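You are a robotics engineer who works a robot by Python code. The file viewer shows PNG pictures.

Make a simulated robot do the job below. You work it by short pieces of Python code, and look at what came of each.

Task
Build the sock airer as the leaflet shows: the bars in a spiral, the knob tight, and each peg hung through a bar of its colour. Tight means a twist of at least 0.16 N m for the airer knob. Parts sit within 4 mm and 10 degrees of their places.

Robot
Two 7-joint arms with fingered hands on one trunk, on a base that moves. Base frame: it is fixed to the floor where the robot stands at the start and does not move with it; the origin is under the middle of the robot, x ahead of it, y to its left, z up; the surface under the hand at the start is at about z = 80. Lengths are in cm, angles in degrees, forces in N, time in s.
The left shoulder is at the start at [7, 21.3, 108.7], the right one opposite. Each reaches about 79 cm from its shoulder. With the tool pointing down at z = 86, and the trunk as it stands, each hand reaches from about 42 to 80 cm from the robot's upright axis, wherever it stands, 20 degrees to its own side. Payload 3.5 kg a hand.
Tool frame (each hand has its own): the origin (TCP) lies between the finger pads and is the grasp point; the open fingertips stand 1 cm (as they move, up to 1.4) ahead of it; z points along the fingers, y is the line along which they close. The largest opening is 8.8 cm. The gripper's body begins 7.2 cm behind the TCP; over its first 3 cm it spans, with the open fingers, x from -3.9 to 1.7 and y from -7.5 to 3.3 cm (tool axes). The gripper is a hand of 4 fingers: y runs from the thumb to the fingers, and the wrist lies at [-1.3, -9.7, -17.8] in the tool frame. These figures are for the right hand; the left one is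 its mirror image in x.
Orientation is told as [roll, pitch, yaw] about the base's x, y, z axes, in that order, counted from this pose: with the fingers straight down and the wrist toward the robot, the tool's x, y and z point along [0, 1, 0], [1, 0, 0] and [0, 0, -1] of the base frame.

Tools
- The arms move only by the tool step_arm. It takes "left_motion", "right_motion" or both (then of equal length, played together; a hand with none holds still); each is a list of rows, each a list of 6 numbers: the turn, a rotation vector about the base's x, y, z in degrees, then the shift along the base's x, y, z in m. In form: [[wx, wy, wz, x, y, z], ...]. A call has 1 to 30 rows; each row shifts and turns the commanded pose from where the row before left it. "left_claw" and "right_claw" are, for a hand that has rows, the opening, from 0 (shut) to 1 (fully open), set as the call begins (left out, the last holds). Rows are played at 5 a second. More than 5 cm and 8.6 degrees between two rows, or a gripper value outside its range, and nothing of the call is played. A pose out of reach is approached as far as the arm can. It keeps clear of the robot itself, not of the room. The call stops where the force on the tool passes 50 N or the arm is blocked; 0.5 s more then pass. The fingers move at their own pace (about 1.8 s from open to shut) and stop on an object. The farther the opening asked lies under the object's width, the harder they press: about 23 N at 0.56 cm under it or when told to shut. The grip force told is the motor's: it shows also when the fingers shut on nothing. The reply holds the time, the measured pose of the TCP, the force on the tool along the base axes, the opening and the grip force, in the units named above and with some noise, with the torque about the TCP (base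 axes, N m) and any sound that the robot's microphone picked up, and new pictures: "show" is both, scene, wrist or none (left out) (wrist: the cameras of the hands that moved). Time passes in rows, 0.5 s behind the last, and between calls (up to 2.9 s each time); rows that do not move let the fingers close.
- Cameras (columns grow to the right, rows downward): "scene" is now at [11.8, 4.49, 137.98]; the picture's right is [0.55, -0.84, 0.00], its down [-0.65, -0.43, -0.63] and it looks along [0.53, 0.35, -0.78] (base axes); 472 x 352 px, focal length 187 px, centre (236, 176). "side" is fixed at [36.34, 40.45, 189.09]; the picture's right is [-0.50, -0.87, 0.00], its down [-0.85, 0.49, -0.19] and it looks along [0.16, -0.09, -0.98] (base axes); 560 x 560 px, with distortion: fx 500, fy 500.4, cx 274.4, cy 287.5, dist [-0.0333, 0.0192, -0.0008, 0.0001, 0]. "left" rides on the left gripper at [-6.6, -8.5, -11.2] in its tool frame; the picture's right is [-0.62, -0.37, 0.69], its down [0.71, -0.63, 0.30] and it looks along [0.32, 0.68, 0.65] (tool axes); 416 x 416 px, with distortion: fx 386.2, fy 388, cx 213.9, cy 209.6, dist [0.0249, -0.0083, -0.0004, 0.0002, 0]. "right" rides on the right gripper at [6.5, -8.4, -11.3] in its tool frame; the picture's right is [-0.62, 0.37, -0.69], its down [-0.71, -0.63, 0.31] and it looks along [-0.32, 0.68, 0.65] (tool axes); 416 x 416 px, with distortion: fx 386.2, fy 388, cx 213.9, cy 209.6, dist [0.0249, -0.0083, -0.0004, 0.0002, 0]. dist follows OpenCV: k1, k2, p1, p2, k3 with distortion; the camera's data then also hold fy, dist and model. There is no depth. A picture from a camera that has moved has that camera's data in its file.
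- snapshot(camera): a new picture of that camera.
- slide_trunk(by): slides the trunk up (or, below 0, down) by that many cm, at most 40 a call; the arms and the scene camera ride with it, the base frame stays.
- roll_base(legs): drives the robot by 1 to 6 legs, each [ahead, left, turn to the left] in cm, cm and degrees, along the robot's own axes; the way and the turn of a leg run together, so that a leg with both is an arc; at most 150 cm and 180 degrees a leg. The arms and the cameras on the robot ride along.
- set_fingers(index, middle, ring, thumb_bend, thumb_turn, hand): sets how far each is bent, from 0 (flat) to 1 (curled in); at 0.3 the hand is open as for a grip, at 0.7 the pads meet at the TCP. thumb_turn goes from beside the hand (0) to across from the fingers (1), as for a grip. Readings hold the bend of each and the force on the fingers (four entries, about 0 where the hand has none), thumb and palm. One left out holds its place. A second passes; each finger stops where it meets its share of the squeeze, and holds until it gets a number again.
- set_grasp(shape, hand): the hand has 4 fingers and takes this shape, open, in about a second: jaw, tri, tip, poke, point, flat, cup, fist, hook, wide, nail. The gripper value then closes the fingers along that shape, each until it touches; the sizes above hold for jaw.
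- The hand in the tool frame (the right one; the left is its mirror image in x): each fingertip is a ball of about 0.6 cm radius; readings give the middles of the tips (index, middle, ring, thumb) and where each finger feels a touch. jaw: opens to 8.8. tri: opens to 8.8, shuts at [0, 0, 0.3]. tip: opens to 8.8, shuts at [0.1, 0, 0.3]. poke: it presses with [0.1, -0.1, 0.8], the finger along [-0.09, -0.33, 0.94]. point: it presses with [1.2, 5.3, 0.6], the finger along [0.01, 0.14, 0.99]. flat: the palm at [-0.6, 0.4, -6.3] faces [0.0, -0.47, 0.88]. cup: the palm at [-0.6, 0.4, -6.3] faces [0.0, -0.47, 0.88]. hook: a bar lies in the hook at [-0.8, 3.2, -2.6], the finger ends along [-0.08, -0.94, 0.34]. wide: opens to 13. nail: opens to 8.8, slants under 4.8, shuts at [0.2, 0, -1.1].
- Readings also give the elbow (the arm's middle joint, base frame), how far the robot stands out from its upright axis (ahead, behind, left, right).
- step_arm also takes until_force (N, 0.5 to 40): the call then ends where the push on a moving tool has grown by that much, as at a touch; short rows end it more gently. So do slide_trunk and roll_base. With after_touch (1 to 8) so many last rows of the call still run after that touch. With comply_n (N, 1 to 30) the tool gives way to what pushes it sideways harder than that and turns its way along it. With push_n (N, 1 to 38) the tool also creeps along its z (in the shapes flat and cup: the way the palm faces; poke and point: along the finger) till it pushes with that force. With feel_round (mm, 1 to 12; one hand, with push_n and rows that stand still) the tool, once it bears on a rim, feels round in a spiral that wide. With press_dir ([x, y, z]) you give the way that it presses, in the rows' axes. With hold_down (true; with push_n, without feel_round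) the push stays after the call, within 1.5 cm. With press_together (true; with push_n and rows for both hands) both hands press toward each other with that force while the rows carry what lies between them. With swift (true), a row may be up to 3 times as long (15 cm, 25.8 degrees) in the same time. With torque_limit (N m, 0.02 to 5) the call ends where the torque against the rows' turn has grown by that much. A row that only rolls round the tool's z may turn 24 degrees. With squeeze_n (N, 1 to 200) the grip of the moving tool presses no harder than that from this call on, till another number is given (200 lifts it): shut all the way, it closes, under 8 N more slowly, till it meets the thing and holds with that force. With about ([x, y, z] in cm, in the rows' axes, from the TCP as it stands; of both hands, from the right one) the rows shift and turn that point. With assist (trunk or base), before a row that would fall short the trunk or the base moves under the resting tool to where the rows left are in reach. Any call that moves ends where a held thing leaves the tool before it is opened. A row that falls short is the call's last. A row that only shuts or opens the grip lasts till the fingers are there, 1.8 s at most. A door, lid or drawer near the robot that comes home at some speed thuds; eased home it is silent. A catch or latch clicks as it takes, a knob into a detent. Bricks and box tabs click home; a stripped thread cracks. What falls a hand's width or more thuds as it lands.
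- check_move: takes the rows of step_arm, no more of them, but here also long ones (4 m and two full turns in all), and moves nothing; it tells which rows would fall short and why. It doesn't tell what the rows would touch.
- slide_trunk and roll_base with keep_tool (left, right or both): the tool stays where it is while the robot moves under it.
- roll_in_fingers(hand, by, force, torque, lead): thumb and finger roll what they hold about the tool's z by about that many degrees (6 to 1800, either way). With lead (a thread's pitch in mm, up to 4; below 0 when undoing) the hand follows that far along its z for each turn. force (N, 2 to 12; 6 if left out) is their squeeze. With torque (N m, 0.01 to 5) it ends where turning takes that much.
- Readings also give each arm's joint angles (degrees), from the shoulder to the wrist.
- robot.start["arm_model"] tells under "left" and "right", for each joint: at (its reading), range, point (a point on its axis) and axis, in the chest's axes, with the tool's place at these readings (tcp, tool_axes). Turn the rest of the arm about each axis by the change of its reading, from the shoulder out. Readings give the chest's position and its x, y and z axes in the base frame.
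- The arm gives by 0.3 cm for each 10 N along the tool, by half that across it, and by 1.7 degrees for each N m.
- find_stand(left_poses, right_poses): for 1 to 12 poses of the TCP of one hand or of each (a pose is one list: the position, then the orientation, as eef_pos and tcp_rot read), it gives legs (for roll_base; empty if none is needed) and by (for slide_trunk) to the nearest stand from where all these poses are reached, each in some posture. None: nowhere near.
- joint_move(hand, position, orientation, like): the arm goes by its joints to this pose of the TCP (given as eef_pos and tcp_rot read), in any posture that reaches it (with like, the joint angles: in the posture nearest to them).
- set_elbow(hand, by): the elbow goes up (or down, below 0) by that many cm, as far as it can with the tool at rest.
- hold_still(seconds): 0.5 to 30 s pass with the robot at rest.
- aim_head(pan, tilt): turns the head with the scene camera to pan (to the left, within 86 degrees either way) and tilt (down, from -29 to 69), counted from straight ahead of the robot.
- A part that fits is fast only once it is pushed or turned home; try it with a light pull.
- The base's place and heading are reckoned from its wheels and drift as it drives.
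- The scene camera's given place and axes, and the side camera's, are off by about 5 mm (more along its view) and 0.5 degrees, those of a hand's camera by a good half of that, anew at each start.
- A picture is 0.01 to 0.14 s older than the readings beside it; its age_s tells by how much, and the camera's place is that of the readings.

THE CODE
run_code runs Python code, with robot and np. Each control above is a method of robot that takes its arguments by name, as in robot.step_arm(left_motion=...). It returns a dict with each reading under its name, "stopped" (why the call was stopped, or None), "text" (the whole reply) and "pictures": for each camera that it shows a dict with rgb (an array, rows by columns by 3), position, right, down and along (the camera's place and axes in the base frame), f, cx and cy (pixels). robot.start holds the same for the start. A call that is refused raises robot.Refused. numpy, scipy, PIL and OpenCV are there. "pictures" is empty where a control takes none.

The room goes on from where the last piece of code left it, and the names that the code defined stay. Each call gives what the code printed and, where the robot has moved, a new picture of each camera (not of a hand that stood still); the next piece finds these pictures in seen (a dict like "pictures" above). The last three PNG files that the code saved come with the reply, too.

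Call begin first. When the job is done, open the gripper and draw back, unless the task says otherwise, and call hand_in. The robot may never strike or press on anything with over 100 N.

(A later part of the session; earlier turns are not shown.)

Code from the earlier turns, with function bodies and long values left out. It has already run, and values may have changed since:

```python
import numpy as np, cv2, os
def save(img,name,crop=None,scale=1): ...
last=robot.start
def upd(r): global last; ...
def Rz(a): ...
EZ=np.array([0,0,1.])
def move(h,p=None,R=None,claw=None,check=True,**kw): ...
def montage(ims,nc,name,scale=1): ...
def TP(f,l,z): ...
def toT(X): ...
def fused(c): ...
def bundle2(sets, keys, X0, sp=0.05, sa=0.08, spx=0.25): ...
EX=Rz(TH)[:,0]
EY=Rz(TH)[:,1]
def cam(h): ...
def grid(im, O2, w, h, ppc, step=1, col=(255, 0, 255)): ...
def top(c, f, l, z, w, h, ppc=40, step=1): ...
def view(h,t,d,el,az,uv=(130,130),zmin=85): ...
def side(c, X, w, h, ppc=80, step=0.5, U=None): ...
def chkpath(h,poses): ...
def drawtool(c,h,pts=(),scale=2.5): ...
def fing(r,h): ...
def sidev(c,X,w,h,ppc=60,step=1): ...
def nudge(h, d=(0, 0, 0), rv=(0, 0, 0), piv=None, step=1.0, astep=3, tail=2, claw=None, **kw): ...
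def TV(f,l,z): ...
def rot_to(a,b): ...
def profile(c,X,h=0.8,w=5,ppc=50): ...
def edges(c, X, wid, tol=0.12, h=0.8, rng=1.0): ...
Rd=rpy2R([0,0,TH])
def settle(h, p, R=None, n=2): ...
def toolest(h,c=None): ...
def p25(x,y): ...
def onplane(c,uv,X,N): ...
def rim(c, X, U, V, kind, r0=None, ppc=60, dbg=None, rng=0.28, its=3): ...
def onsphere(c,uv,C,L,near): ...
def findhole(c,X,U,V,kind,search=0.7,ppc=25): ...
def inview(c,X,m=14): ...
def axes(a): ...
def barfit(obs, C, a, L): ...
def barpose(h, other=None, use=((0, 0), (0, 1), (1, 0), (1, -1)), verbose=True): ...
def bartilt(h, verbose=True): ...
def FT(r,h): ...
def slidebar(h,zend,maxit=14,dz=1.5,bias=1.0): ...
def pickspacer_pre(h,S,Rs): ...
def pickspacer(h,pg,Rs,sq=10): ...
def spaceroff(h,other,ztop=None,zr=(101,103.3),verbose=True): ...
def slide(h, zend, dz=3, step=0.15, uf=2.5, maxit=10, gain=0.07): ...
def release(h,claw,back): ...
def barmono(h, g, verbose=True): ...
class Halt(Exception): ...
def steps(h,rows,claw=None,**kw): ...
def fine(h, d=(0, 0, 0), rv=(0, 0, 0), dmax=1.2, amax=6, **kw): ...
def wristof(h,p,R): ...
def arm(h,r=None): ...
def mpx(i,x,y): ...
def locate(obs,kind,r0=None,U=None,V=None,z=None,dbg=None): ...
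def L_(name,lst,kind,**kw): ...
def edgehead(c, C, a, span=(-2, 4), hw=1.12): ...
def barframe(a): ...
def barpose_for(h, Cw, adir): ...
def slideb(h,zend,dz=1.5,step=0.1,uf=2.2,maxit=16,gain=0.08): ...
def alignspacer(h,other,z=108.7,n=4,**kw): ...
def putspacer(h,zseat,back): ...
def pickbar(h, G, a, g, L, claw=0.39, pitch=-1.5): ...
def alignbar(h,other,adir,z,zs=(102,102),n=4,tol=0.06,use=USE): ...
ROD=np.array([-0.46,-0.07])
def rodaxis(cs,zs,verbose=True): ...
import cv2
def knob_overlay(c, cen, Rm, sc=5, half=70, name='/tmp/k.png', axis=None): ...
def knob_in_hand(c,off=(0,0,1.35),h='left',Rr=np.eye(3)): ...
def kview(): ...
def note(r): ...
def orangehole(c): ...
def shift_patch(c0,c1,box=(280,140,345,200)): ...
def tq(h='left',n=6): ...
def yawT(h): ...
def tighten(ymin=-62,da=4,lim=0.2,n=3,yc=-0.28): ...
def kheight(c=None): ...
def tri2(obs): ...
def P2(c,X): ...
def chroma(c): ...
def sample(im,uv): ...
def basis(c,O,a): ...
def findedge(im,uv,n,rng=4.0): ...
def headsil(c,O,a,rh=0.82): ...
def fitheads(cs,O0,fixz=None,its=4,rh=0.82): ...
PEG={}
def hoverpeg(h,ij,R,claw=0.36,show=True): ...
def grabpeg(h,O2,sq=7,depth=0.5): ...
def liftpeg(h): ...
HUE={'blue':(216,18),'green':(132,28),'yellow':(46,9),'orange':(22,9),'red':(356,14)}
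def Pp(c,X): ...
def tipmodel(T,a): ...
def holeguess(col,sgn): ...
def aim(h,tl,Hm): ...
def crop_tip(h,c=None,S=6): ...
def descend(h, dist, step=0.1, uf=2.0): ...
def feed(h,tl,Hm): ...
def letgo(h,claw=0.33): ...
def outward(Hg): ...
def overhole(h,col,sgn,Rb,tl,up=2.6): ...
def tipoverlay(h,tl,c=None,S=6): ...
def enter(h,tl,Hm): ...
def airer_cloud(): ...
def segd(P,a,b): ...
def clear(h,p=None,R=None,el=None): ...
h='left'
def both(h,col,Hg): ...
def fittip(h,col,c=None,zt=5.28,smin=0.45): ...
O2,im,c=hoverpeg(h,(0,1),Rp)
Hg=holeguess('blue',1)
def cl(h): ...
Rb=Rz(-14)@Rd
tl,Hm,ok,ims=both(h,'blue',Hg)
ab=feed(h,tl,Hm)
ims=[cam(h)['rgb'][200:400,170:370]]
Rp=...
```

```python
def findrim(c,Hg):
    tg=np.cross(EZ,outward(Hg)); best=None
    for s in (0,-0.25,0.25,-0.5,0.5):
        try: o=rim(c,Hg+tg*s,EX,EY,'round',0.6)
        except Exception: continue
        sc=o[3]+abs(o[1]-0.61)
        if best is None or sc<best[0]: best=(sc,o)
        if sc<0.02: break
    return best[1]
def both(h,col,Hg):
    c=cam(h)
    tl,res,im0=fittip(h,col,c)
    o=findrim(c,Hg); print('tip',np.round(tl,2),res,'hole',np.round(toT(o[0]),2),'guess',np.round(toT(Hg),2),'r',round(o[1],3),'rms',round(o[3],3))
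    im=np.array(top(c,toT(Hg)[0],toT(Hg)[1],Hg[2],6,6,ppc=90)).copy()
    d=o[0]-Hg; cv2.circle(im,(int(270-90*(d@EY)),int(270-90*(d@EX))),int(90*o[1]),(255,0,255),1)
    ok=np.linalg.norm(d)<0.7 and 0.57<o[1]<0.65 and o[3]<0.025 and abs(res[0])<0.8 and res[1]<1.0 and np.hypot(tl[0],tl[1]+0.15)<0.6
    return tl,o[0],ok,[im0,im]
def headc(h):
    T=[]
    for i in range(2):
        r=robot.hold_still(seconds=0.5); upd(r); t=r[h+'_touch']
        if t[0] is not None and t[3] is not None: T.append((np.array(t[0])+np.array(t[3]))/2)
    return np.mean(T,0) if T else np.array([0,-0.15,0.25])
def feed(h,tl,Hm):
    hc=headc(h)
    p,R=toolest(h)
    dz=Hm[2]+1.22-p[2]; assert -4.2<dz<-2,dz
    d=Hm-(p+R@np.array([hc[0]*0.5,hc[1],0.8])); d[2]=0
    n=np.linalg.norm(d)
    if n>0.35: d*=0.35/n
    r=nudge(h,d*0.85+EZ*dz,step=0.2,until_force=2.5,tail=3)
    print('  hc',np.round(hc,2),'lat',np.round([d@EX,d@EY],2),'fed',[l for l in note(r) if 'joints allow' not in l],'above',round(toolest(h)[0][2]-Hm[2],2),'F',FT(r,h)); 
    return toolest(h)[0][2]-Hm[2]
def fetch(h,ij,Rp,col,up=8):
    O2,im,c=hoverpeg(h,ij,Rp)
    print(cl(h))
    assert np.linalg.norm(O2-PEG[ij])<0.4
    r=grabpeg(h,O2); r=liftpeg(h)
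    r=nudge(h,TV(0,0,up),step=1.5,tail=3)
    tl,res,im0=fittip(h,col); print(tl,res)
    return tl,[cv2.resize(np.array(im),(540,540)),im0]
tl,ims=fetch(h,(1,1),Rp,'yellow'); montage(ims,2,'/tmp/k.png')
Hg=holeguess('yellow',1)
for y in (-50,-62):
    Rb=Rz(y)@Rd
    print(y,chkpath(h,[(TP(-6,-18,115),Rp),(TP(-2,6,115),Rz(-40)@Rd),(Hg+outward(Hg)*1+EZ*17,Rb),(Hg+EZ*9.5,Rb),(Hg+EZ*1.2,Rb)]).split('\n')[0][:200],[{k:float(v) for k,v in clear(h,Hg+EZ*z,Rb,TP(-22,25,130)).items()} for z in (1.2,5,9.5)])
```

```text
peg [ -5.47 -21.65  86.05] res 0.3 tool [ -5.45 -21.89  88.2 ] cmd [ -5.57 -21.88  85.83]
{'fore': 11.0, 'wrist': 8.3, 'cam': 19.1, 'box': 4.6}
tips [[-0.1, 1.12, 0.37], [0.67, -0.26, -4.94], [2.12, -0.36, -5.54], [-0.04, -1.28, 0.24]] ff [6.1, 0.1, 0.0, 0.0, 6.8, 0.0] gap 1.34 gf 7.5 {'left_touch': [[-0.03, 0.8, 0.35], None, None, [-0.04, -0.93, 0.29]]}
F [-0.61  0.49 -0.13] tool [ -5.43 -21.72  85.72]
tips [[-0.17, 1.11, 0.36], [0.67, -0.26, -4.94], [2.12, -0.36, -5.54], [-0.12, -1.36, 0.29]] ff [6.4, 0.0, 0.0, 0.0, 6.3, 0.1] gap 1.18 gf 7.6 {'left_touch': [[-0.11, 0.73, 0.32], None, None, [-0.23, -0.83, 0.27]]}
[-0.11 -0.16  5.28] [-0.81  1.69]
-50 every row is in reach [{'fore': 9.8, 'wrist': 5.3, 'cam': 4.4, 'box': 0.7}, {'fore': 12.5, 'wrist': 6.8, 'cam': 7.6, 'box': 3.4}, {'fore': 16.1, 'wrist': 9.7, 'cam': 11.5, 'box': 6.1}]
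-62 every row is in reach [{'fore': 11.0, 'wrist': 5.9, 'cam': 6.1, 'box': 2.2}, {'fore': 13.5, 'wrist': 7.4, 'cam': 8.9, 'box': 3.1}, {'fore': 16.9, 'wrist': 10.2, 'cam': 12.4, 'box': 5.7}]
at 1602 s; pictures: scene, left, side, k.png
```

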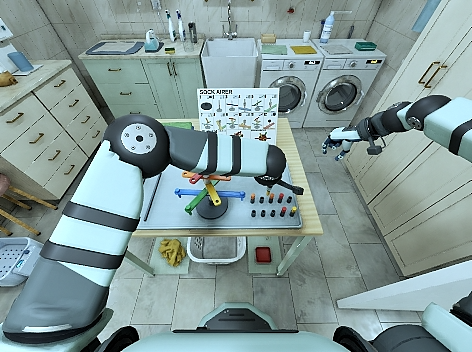

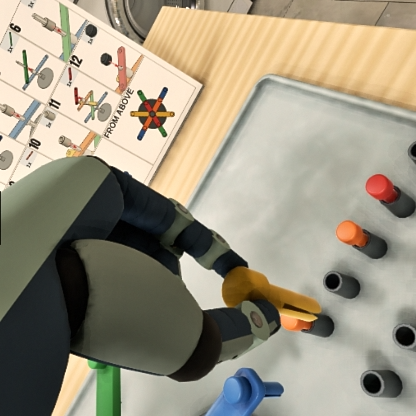

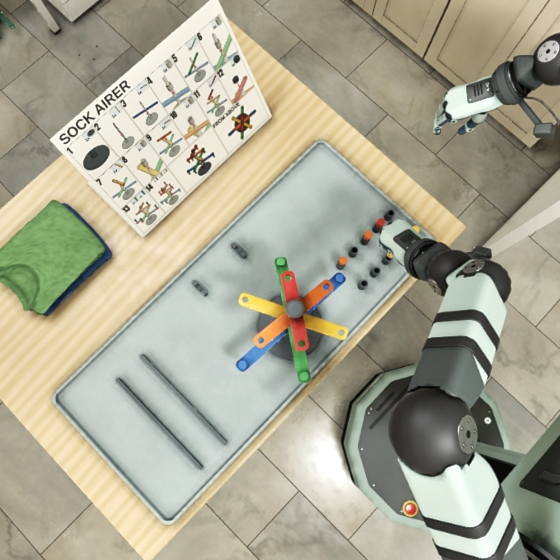

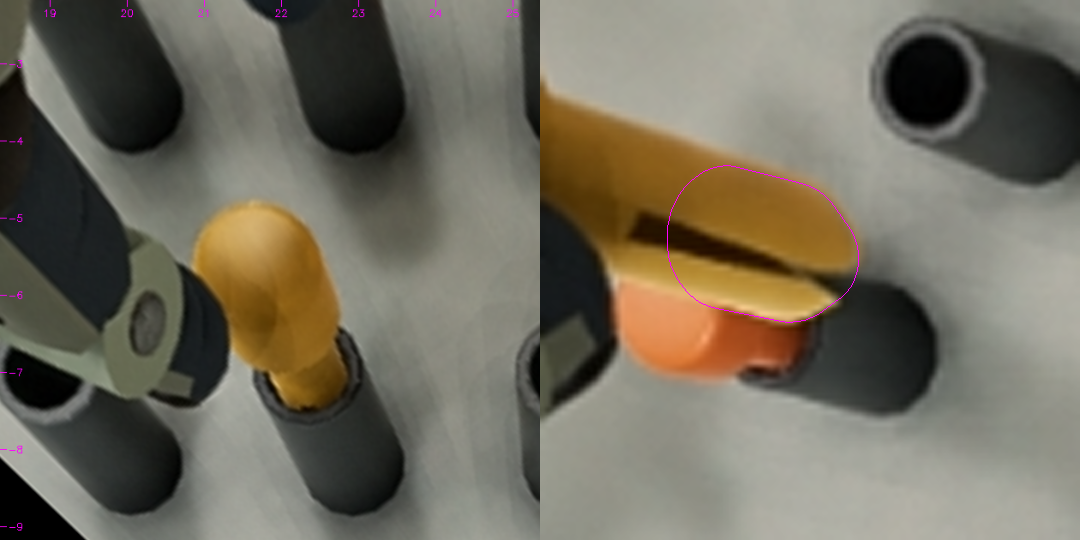

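```python
HUE['yellow']=(43,13)
Rb=Rz(-67)@Rd
print(chkpath(h,[(TP(-6,-18,116),Rp),(TP(-2,6,116),Rz(-40)@Rd),(Hg+outward(Hg)*1+EZ*18,Rb),(Hg+EZ*9.5,Rb),(Hg+EZ*1.2,Rb)]).split('\n')[0][:200])
r=move(h,TP(-6,-18,116),Rp,step=2.5)
r=move(h,TP(-2,6,116),Rz(-40)@Rd,step=2.5,astep=5)
r=move(h,Hg+outward(Hg)*1+EZ*18,Rb,step=2,astep=5); print(cl(h))
r=move(h,Hg+EZ*4.3-Rb@tl,Rb,step=1.0,until_force=4,tail=4); print(cl(h))
tl,Hm,ok,ims=both(h,'yellow',Hg)
print(ok)
if ok:
    went,F,i2=enter(h,tl,Hm); ims+=i2; print(cl(h))
montage(ims,4,'/tmp/k.png',0.8)
```

```text
every row is in reach
{'fore': 24.5, 'wrist': 17.5, 'cam': 20.2, 'box': 12.8}
{'fore': 17.3, 'wrist': 10.4, 'cam': 12.8, 'box': 5.6}
tip [-0.02 -0.15  5.28] [0.  0.3] hole [ 7.97  3.79 97.15] guess [ 7.87  4.28 97.15] r 0.602 rms 0.004
True
  off [ 0.07 -0.06 -0.41]
  went 1.28 of 1.2 F [ 0.23 -0.31 -0.03] [] gap 1.25
{'fore': 13.1, 'wrist': 7.0, 'cam': 8.5, 'box': 2.4}
at 1621 s; pictures: scene, left, side, k.png
```

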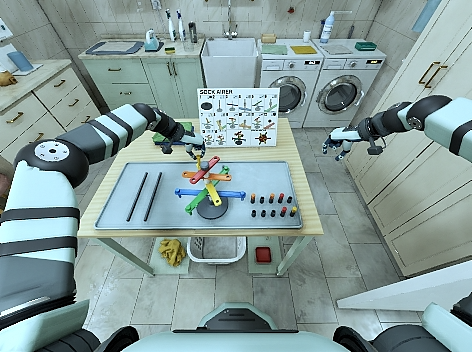

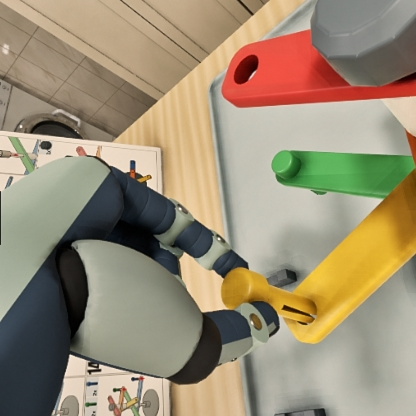

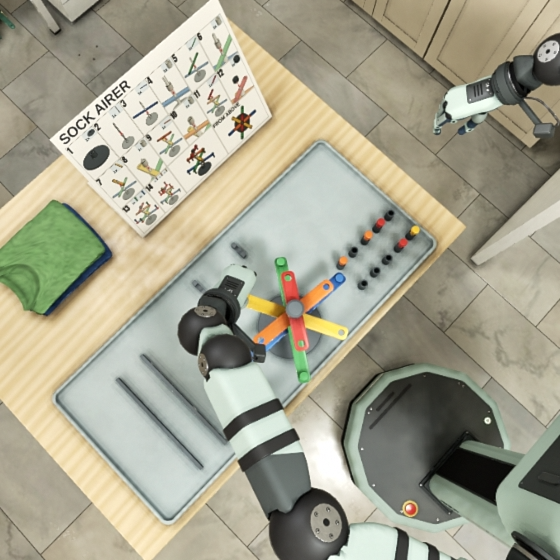

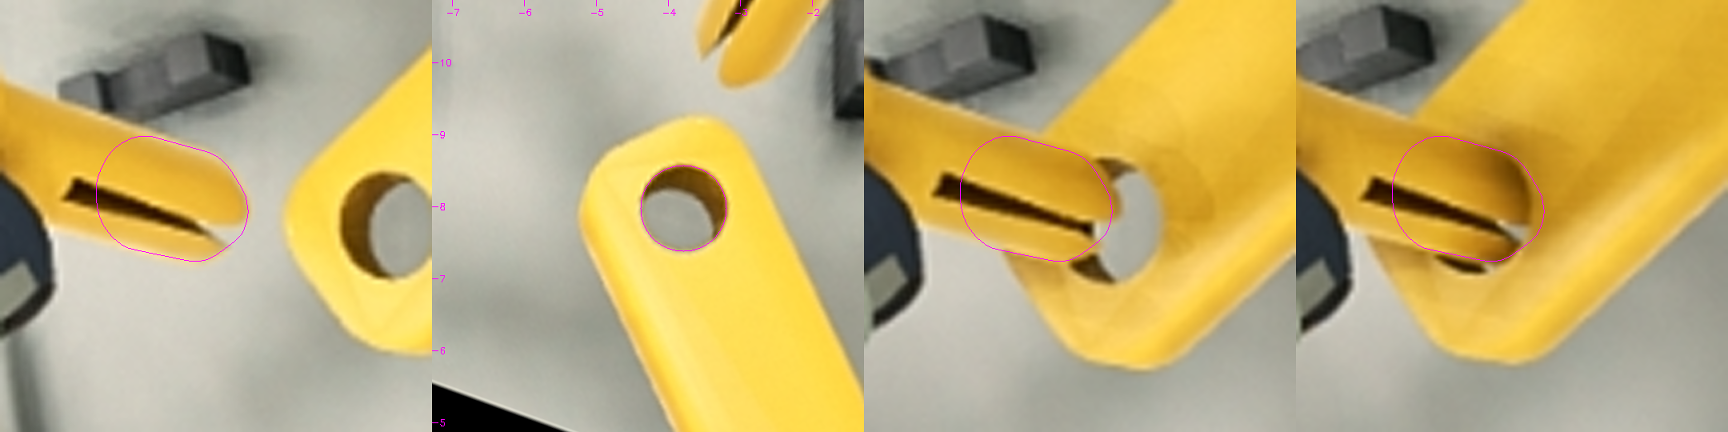

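```python
def holeguess(col,sgn):
    dirs={'blue':(87.6,13.0,89.97),'green':(147.6,11.2,93.55),'yellow':(27.6,9.4,97.15),'orange':(87.6,7.6,100.75),'red':(147.6,5.8,104.3)}
    ph,rr,z=dirs[col]; ph=np.radians(ph+DY)
    return TP(ROD[0]+sgn*rr*np.cos(ph),ROD[1]-0.08+sgn*rr*np.sin(ph),z)
DY=-2.2; AC=airer_cloud()
ab=feed(h,tl,Hm)
ims=[cam(h)['rgb'][200:400,170:370]]
if ab<1.45:
    letgo(h); c=cam(h); ims.append(c['rgb'][200:400,170:370])
    r=nudge(h,outward(Hm)*1.5+EZ*12,step=1.5)
    Rp=Rz(-25)@Rd
    r=move(h,TP(-6,0,115),Rz(-35)@Rd,step=3,astep=6,claw=0.36)
    r=move(h,TP(-4,-21,112),Rp,step=3,astep=6)
    r=move(h,PEG[0,2]+EZ*16,Rp,step=2); print(cl(h),toT(last['left_elbow']))
    print('at grip',clear(h,PEG[0,2],Rp,np.array(last['left_elbow'])-EZ*10))
montage(ims,2,'/tmp/k.png',3)
```

```text
hc [-0.12 -0.03  0.32] lat [0.   0.18] fed [] above 1.27 F [-0.29 -0.11 -0.13]
  open [] 2.77
{'fore': 17.8, 'wrist': 14.3, 'cam': 22.8, 'box': 11.3} [-22.33   0.89 130.24]
at grip {'fore': np.float64(7.6), 'wrist': np.float64(6.9), 'cam': np.float64(15.8), 'box': np.float64(5.3)}
at 1638 s; pictures: scene, left, side, k.png
```

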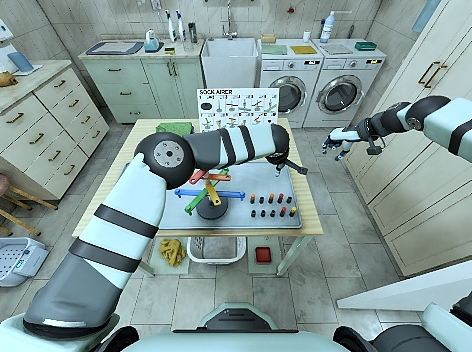

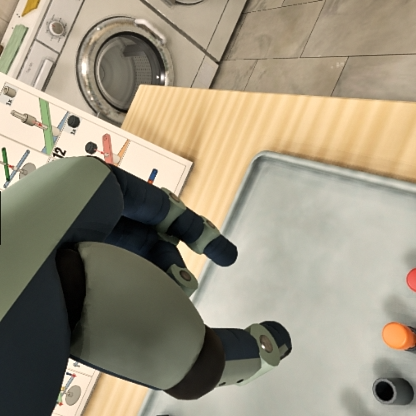

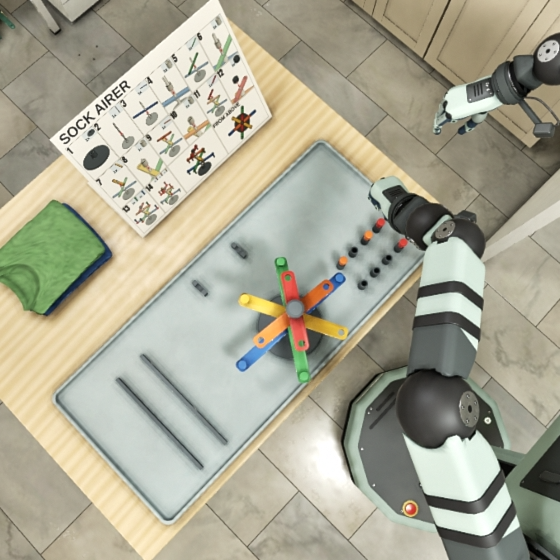

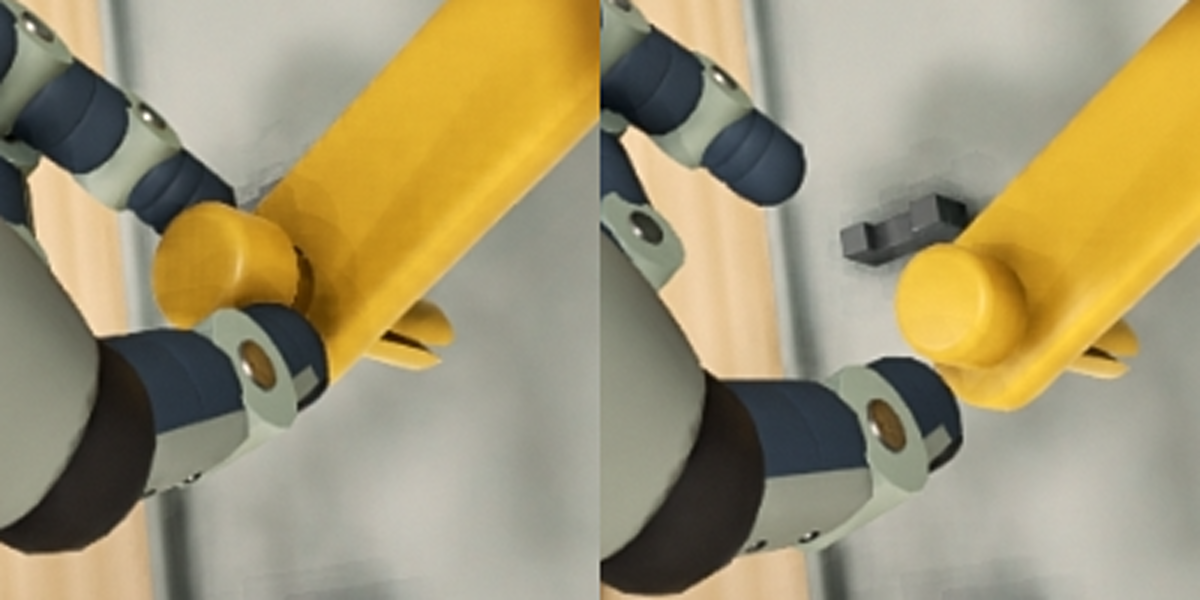

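```python
HUE['orange']=(21,12)
tl,ims0=fetch(h,(0,2),Rp,'orange')
if np.hypot(tl[0],tl[1]+0.15)>0.6: tl=np.array([0,-0.15,5.28])
Hg=holeguess('orange',1); Rb=Rz(-20)@Rd
print(chkpath(h,[(TP(-6,-20,116),Rp),(TP(-6,8,116),Rb),(Hg+EZ*15,Rb),(Hg+EZ*1.2,Rb)]).split('\n')[0][:200],[{k:float(v) for k,v in clear(h,Hg+EZ*z,Rb,TP(-28,25,135)).items()} for z in (1.2,5)])
r=move(h,TP(-6,-20,116),Rp,step=2.5)
r=move(h,TP(-6,8,116),Rb,step=2.5,astep=5)
r=move(h,Hg+EZ*15,Rb,step=2,astep=5)
r=move(h,Hg+EZ*4.3-Rb@tl,Rb,step=1.0,until_force=4,tail=4); print(cl(h))
tl,Hm,ok,ims=both(h,'orange',Hg)
print(ok); montage(ims0+ims,4,'/tmp/k.png',0.8)
```

```text
peg [  0.96 -25.79  86.05] res 0.2 tool [  0.92 -25.88  88.08] cmd [  0.93 -25.89  85.83]
{'fore': 8.5, 'wrist': 8.2, 'cam': 16.8, 'box': 5.4}
tips [[-0.06, 0.99, 0.35], [0.69, -0.25, -4.85], [2.14, -0.35, -5.49], [-0.05, -1.36, 0.27]] ff [7.5, 0.0, 0.0, 0.0, 7.5, 0.0] gap 1.01 gf 7.1 {'left_touch': [[-0.03, 0.77, 0.42], None, None, [-0.14, -1.07, 0.33]]}
F [ 0.12 -0.08  0.22] tool [  1.14 -25.72  85.74]
tips [[-0.06, 0.99, 0.35], [0.69, -0.25, -4.85], [2.14, -0.35, -5.49], [-0.05, -1.36, 0.27]] ff [7.5, 0.0, 0.1, 0.1, 7.5, 0.0] gap 1.01 gf 6.8 {'left_touch': [[-0.09, 0.7, 0.47], None, None, [-0.09, -0.98, 0.27]]}
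[-0.07 -0.33  5.28] [0.09 0.45]
every row is in reach [{'fore': 12.1, 'wrist': 5.8, 'cam': 8.3, 'box': 2.5}, {'fore': 15.4, 'wrist': 8.7, 'cam': 11.6, 'box': 4.1}]
{'fore': 19.4, 'wrist': 12.4, 'cam': 15.7, 'box': 7.2}
tip [-0.14 -0.31  5.28] [0.08 0.42] hole [  0.32   7.38 100.75] guess [  0.15   7.43 100.75] r 0.614 rms 0.003
True
at 1665 s; pictures: scene, left, side, k.png
```

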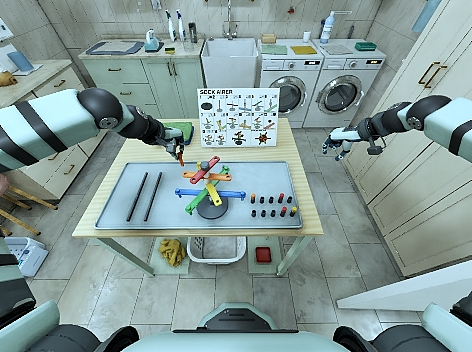

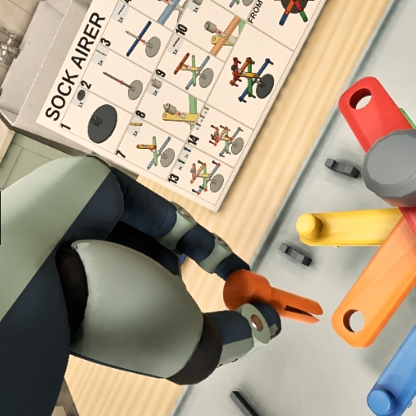

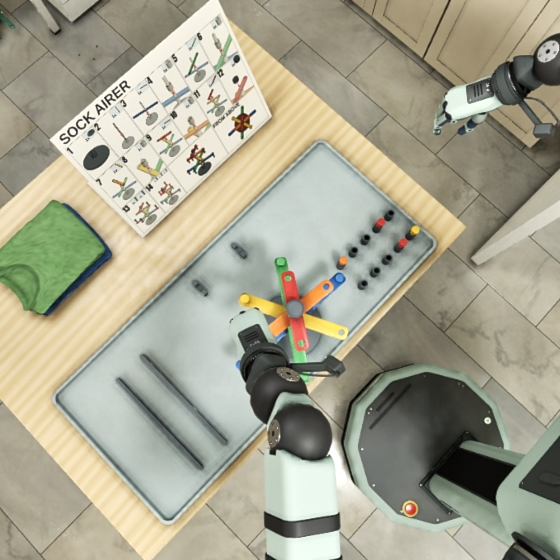

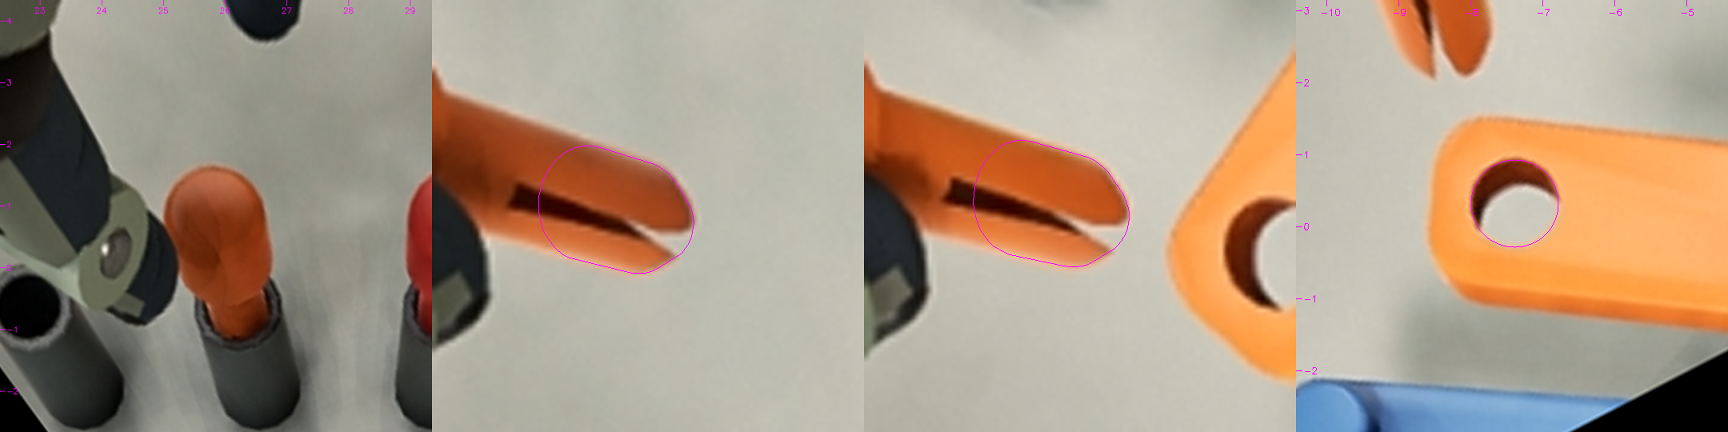

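```python
def hang(h,tl,Hm):
    went,F,ims=enter(h,tl,Hm)
    p,R=toolest(h); depth=Hm[2]-(p+R@tl)[2]; print('  depth',round(depth,2))
    box=(slice(200,400),slice(170,370)) if h=='left' else (slice(200,400),slice(60,260))
    done=False
    if depth>0.5 and F[2]<1.0:
        ab=feed(h,tl,Hm); ims.append(cv2.resize(cam(h)['rgb'][box],(540,540),interpolation=cv2.INTER_CUBIC))
        if ab<1.45:
            letgo(h); ims.append(cv2.resize(cam(h)['rgb'][box],(540,540),interpolation=cv2.INTER_CUBIC)); done=True
    montage(ims,4,'/tmp/k.png',0.8)
    return done
done=hang(h,tl,Hm); print(done)
if done:
    r=nudge(h,outward(Hm)*1.5+EZ*10,step=1.5)
    Rp=Rz(-32)@Rd
    r=move(h,TP(-10,0,115),Rp,step=3,astep=6,claw=0.36)
    r=move(h,TP(-9,-24,110),Rp,step=3,astep=6)
    r=move(h,PEG[1,3]+EZ*14,Rp,step=2); print(cl(h),toT(last['left_elbow']))
    print('at grip',clear(h,PEG[1,3],Rp,np.array(last['left_elbow'])-EZ*10))
```

```text
off [-0.05 -0.05 -0.49]
  went 1.11 of 1.2 F [-0.09  0.07  0.12] [] gap 0.99
  depth 0.72
  hc [-0.04 -0.16  0.36] lat [-0.16 -0.11] fed [] above 1.14 F [0.35 0.3  0.11]
  open [] 2.91
True
{'fore': 20.3, 'wrist': 17.5, 'cam': 26.9, 'box': 16.1} [-23.14  -0.74 130.27]
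at grip {'fore': np.float64(12.4), 'wrist': np.float64(11.2), 'cam': np.float64(21.3), 'box': np.float64(11.0)}
at 1690 s; pictures: scene, left, side, k.png
```

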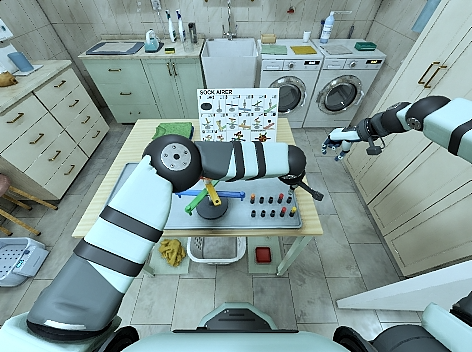

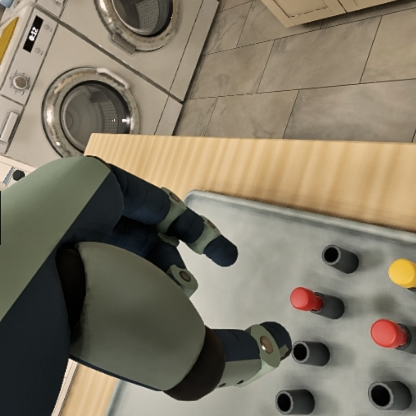

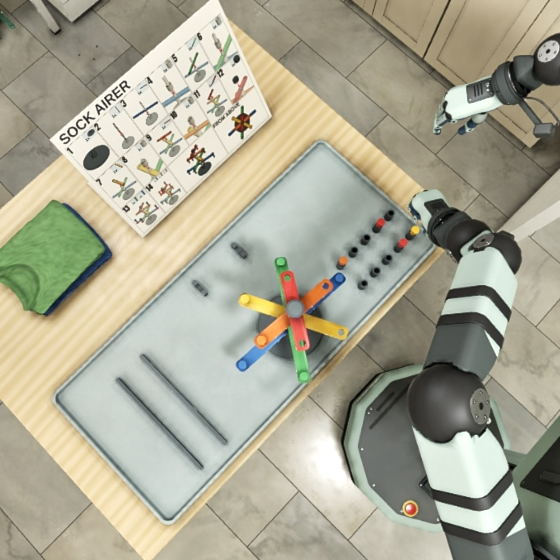

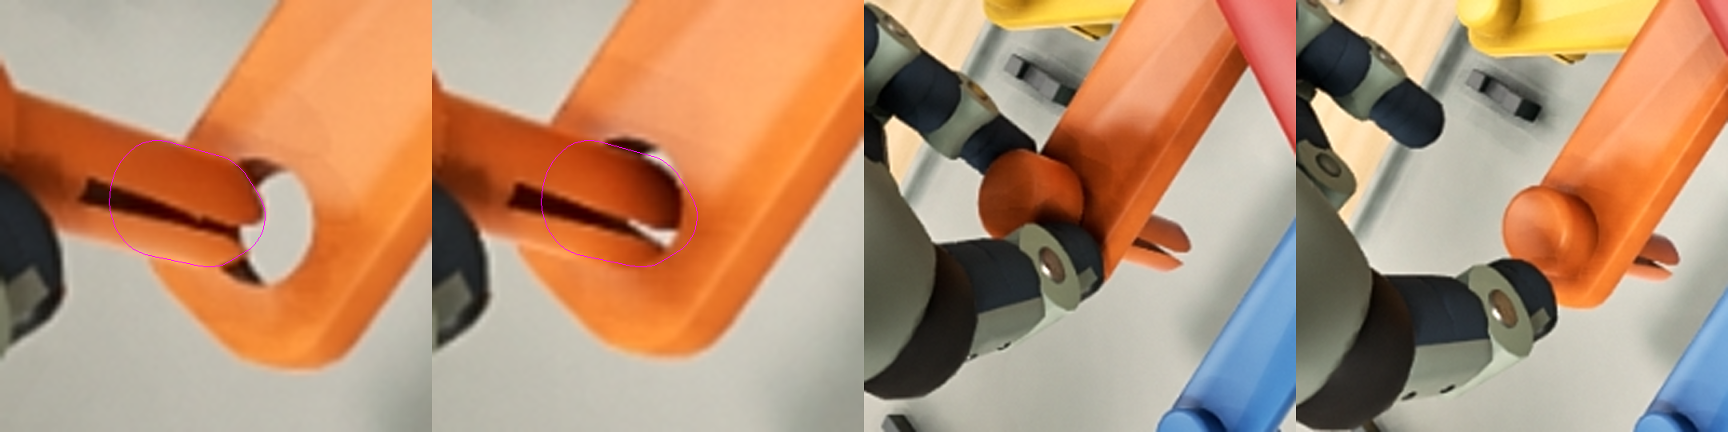

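```python
tl,ims0=fetch(h,(1,3),Rp,'red')
if np.hypot(tl[0],tl[1]+0.15)>0.6: tl=np.array([0,-0.15,5.28])
Hg=holeguess('red',1); Rb=Rz(25)@Rd
print(chkpath(h,[(TP(-10,-22,116),Rp),(TP(-10,2,117),Rz(0)@Rd),(Hg+EZ*12,Rb),(Hg+EZ*1.2,Rb)]).split('\n')[0][:200],[{k:float(v) for k,v in clear(h,Hg+EZ*z,Rb,TP(-30,15,140)).items()} for z in (1.2,5)])
r=move(h,TP(-10,-22,116),Rp,step=2.5)
r=move(h,TP(-10,2,117),Rz(0)@Rd,step=2.5,astep=5)
r=move(h,Hg+EZ*12,Rb,step=2,astep=5)
r=move(h,Hg+EZ*4.3-Rb@tl,Rb,step=1.0,until_force=4,tail=4); print(cl(h))
tl,Hm,ok,ims=both(h,'red',Hg)
print(ok); montage(ims0+ims,4,'/tmp/k.png',0.8)
```

```text
peg [ -5.6  -29.63  86.05] res 0.23 tool [ -5.45 -29.74  88.13] cmd [ -5.59 -29.9   85.83]
{'fore': 13.3, 'wrist': 12.0, 'cam': 21.9, 'box': 10.9}
tips [[-0.08, 1.0, 0.29], [0.71, -0.17, -4.87], [2.2, -0.39, -5.47], [0.01, -1.38, 0.19]] ff [6.5, 0.1, 0.1, 0.0, 6.5, 0.0] gap 1.34 gf 7.2 {'left_touch': [[-0.11, 0.73, 0.33], None, None, [0.08, -0.99, 0.25]]}
F [-0.1   0.25 -0.02] tool [ -5.64 -29.72  85.87]
tips [[0.02, 0.91, 0.3], [0.71, -0.17, -4.87], [2.2, -0.39, -5.47], [-0.16, -1.39, 0.14]] ff [6.7, 0.0, 0.0, 0.1, 6.7, 0.1] gap 1.34 gf 7.1 {'left_touch': [[-0.11, 0.73, 0.22], None, None, [-0.09, -1.06, 0.14]]}
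[-0.72 -0.11  5.28] [-0.22  0.77]
every row is in reach [{'fore': 15.3, 'wrist': 7.0, 'cam': 13.3, 'box': 1.9}, {'fore': 18.7, 'wrist': 10.6, 'cam': 16.2, 'box': 5.3}]
{'fore': 22.9, 'wrist': 15.0, 'cam': 20.0, 'box': 9.8}
tip [-0.09 -0.02  5.28] [-0.4   0.73] hole [ -5.38   2.99 104.3 ] guess [ -5.23   3.14 104.3 ] r 0.61 rms 0.002
True
at 1714 s; pictures: scene, left, side, k.png
```

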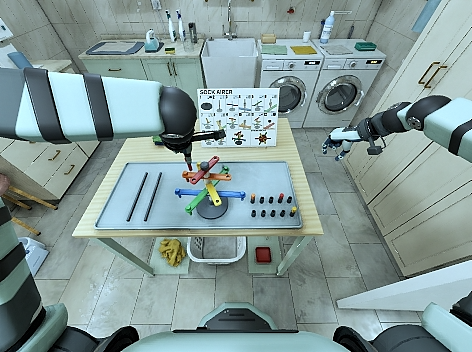

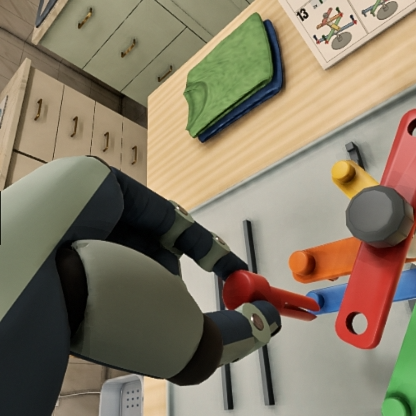

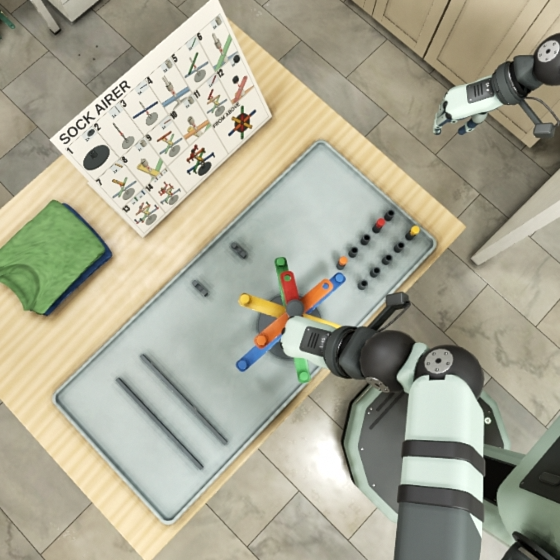

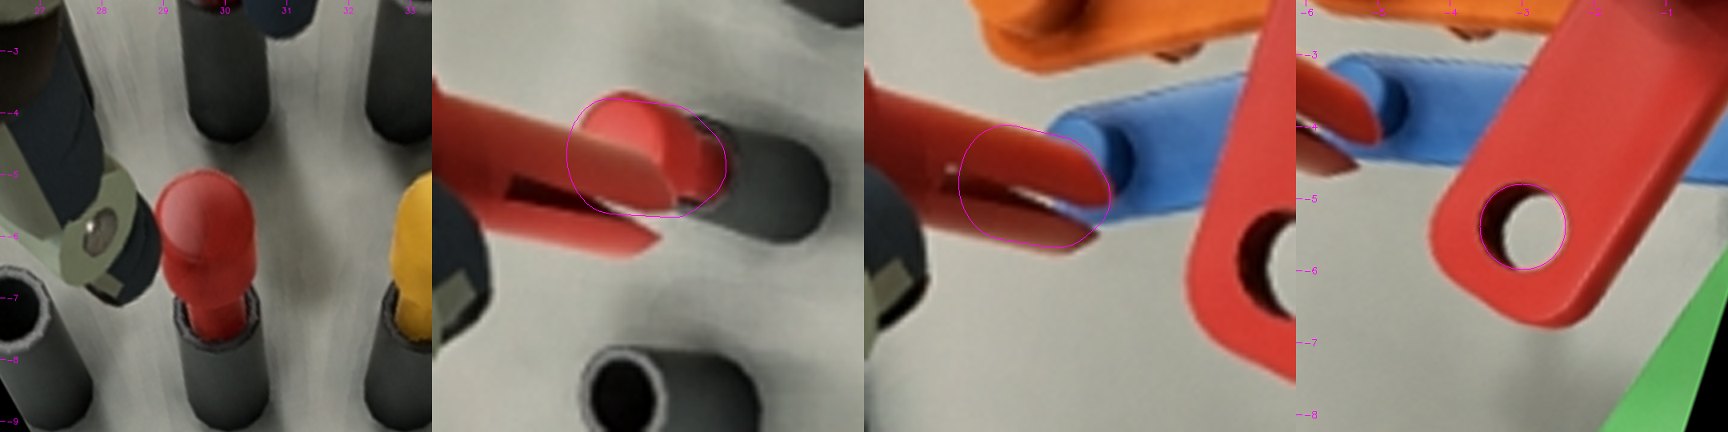

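```python
done=hang(h,tl,Hm); print(done)
if done:
    r=nudge(h,outward(Hm)*1.5+EZ*7,step=1.5)
    r=move(h,TP(-12,26,114),Rz(-15)@Rd,step=3,astep=6)
    h='right'
    for y in (0,15,28):
        Hg=holeguess('yellow',-1); Rb=Rz(y)@Rd
        print(y,chkpath(h,[(PEG[1,4]+EZ*10,Rz(10)@Rd),(PEG[1,4],Rz(10)@Rd),(TP(-9,-20,110),Rb),(Hg+EZ*10,Rb),(Hg+EZ*1.2,Rb)]).split('\n')[0][:200],[{k:float(v) for k,v in clear(h,Hg+EZ*z,Rb,TP(-30,-30,135)).items()} for z in (1.2,5)])
```

```text
off [-0.09 -0.13 -0.44]
  went 1.05 of 1.2 F [ 0.    0.   -0.16] [] gap 1.27
  depth 0.67
  hc [-0.06 -0.09  0.24] lat [ 0.05 -0.02] fed [] above 1.15 F [-0.08  0.27 -0.2 ]
  open [] 2.8
True
0 every row is in reach [{'fore': 13.8, 'wrist': 7.0, 'cam': 10.9, 'box': 1.2}, {'fore': 16.4, 'wrist': 9.2, 'cam': 13.1, 'box': 2.1}]
15 every row is in reach [{'fore': 14.6, 'wrist': 7.0, 'cam': 12.5, 'box': 0.6}, {'fore': 17.1, 'wrist': 9.5, 'cam': 14.5, 'box': 1.6}]
28 every row is in reach [{'fore': 15.0, 'wrist': 7.0, 'cam': 13.8, 'box': 0.4}, {'fore': 17.0, 'wrist': 9.3, 'cam': 15.6, 'box': 1.3}]
at 1736 s; pictures: scene, left, side, k.png
```

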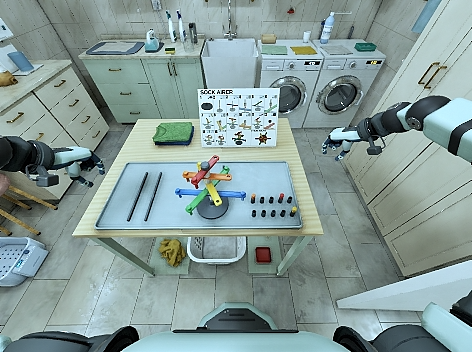

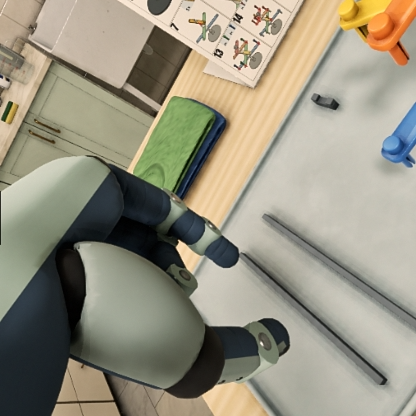

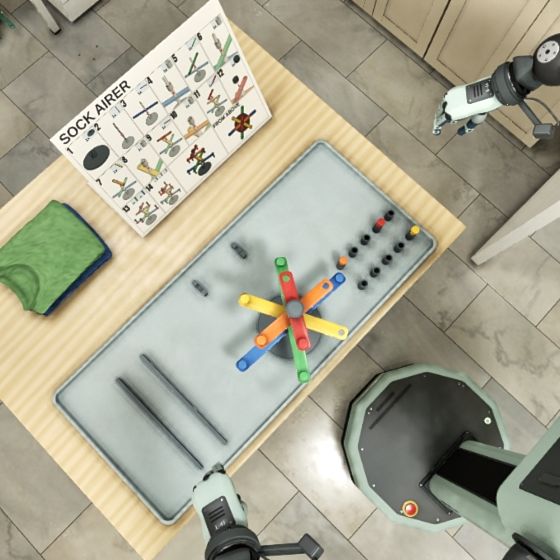

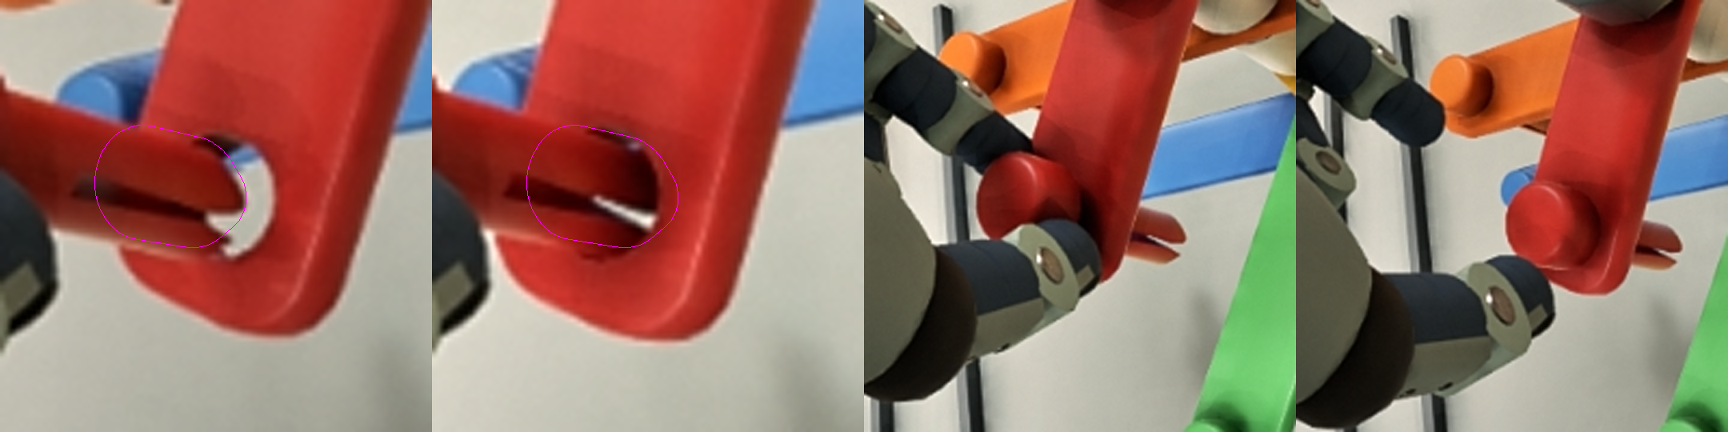

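```python
h='right'; Rp=Rz(10)@Rd
Hg=holeguess('yellow',-1); Rb=Rz(-12)@Rd
print(chkpath(h,[(PEG[1,4]+EZ*10,Rp),(PEG[1,4],Rp),(TP(-10,-20,110),Rb),(Hg+EZ*10,Rb),(Hg+EZ*1.2,Rb)]).split('\n')[0][:200],[{k:float(v) for k,v in clear(h,Hg+EZ*z,Rb,TP(-30,-30,135)).items()} for z in (1.2,5)])
r=move(h,PEG[1,4]+EZ*16,Rp,step=3,astep=6,claw=0.36)
tl,ims0=fetch(h,(1,4),Rp,'yellow')
if np.hypot(tl[0],tl[1]+0.15)>0.6: tl=np.array([0,-0.15,5.28])
r=move(h,TP(-11,-20,110),Rb,step=2.5,astep=5)
r=move(h,Hg+outward(Hg)*2+EZ*13,Rb,step=2,astep=5); print(cl(h))
r=move(h,Hg+EZ*4.3-Rb@tl,Rb,step=1.0,until_force=4,tail=4); print(cl(h))
tl,Hm,ok,ims=both(h,'yellow',Hg)
print(ok); montage(ims0+ims,4,'/tmp/k.png',0.8)
```

```text
every row is in reach [{'fore': 13.0, 'wrist': 6.8, 'cam': 9.6, 'box': 1.4}, {'fore': 15.7, 'wrist': 8.8, 'cam': 12.0, 'box': 2.7}]
peg [ -5.58 -33.78  86.05] res 0.6 tool [ -5.49 -33.85  88.14] cmd [ -5.57 -33.82  85.83]
{'fore': 25.3, 'wrist': 20.3, 'cam': 19.9, 'box': 16.6}
tips [[0.04, 0.99, 0.37], [-0.73, -0.22, -4.93], [-2.07, -0.41, -5.57], [0.14, -1.36, 0.2]] ff [6.8, 0.0, 0.0, 0.1, 6.7, 0.0] gap 1.11 gf 6.9 {'right_touch': [[0.11, 0.74, 0.44], None, None, [0.17, -1.07, 0.39]]}
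F [-0.1   0.08  0.08] tool [ -5.51 -33.8   85.83]
tips [[0.04, 0.99, 0.37], [-0.73, -0.22, -4.93], [-2.07, -0.41, -5.57], [-0.03, -1.48, 0.25]] ff [7.5, 0.0, 0.1, 0.1, 7.2, 0.0] gap 0.96 gf 7.4 {'right_touch': [[0.17, 0.75, 0.37], None, None, [0.1, -1.0, 0.39]]}
[ 0.33 -1.74  5.28] [0.57 1.91]
{'fore': 23.1, 'wrist': 15.5, 'cam': 19.2, 'box': 7.4}
{'fore': 19.2, 'wrist': 11.8, 'cam': 15.5, 'box': 3.7}
tip [ 0.29 -0.29  5.28] [0.03 0.27] hole [-9.01 -4.2  97.15] guess [-8.95 -4.18 97.15] r 0.607 rms 0.009
True
at 1760 s; pictures: scene, right, side, k.png
```

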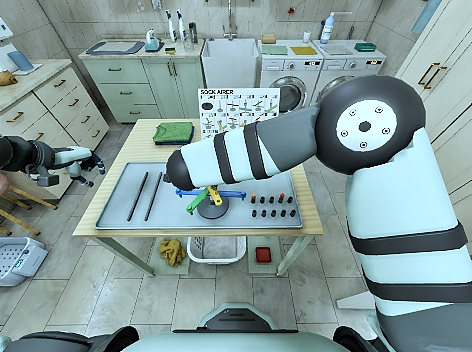

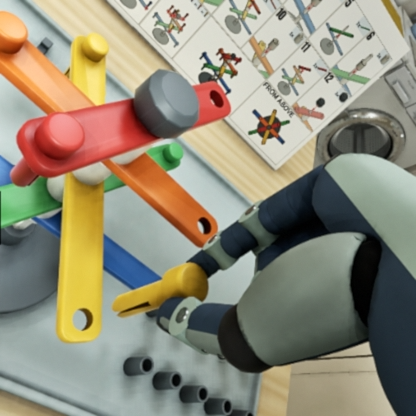

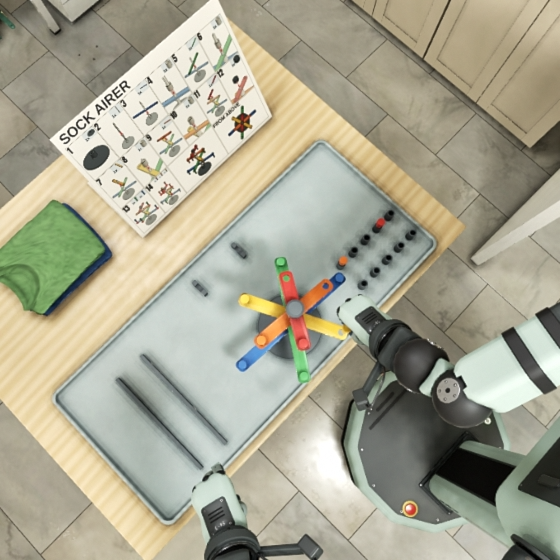

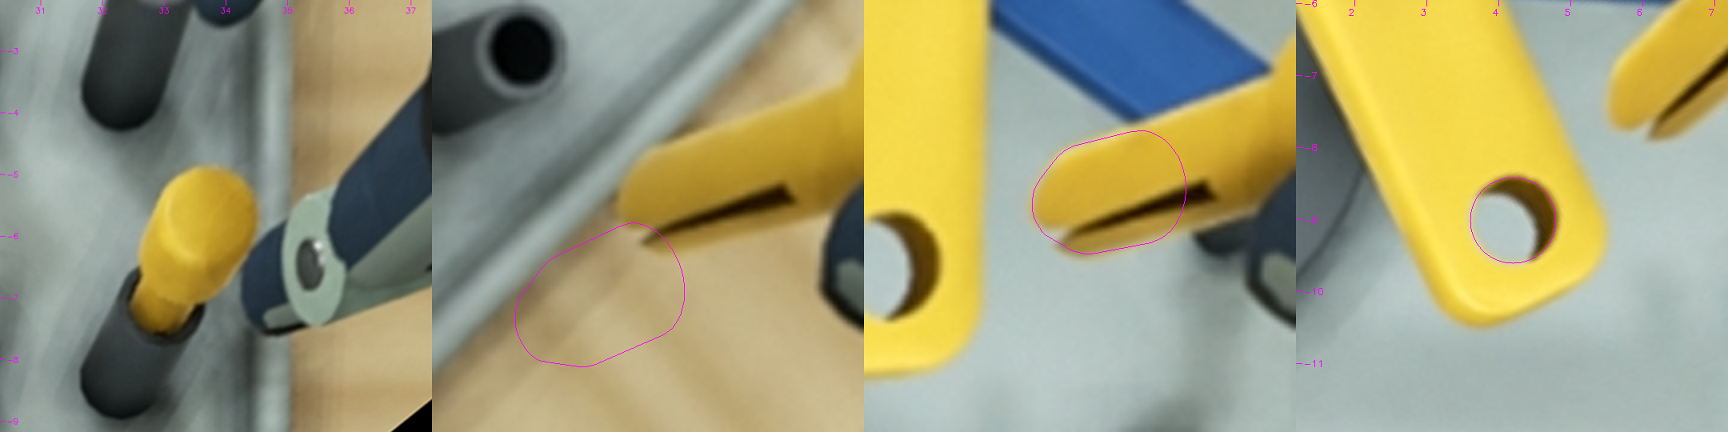

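```python
done=hang(h,tl,Hm); print(done)
if done:
    r=nudge(h,outward(Hm)*2.5+EZ*7,step=1.5)
    r=move(h,TP(-6,-20,108),Rz(0)@Rd,step=2.5,astep=6,claw=0.36)
    for y in (-30,-15,0,15):
        print(y,[{k:float(v) for k,v in clear(h,PEG[0,0]+EZ*z,Rz(y)@Rd,TP(-25,-35,125)).items()} for z in (-0.2,4)])
```

```text
off [-0.07  0.05 -0.41]
  went 1.25 of 1.2 F [-0.12  0.03 -0.26] [] gap 0.82
  depth 0.84
  hc [ 0.24 -0.17  0.36] lat [-0.03  0.21] fed [] above 1.36 F [-0.13 -0.03 -0.06]
  open [] 3.05
True
-30 [{'fore': 3.5, 'wrist': 2.5, 'cam': 0.5, 'box': 0.0}, {'fore': 5.7, 'wrist': 4.2, 'cam': 0.0, 'box': 1.7}]
-15 [{'fore': 5.7, 'wrist': 3.3, 'cam': 1.7, 'box': 0.7}, {'fore': 7.5, 'wrist': 5.5, 'cam': 2.1, 'box': 2.4}]
0 [{'fore': 7.7, 'wrist': 4.0, 'cam': 2.9, 'box': 1.6}, {'fore': 9.2, 'wrist': 6.7, 'cam': 4.5, 'box': 3.0}]
15 [{'fore': 9.5, 'wrist': 4.6, 'cam': 5.5, 'box': 1.8}, {'fore': 10.9, 'wrist': 7.6, 'cam': 6.9, 'box': 3.1}]
at 1781 s; pictures: scene, right, side, k.png
```

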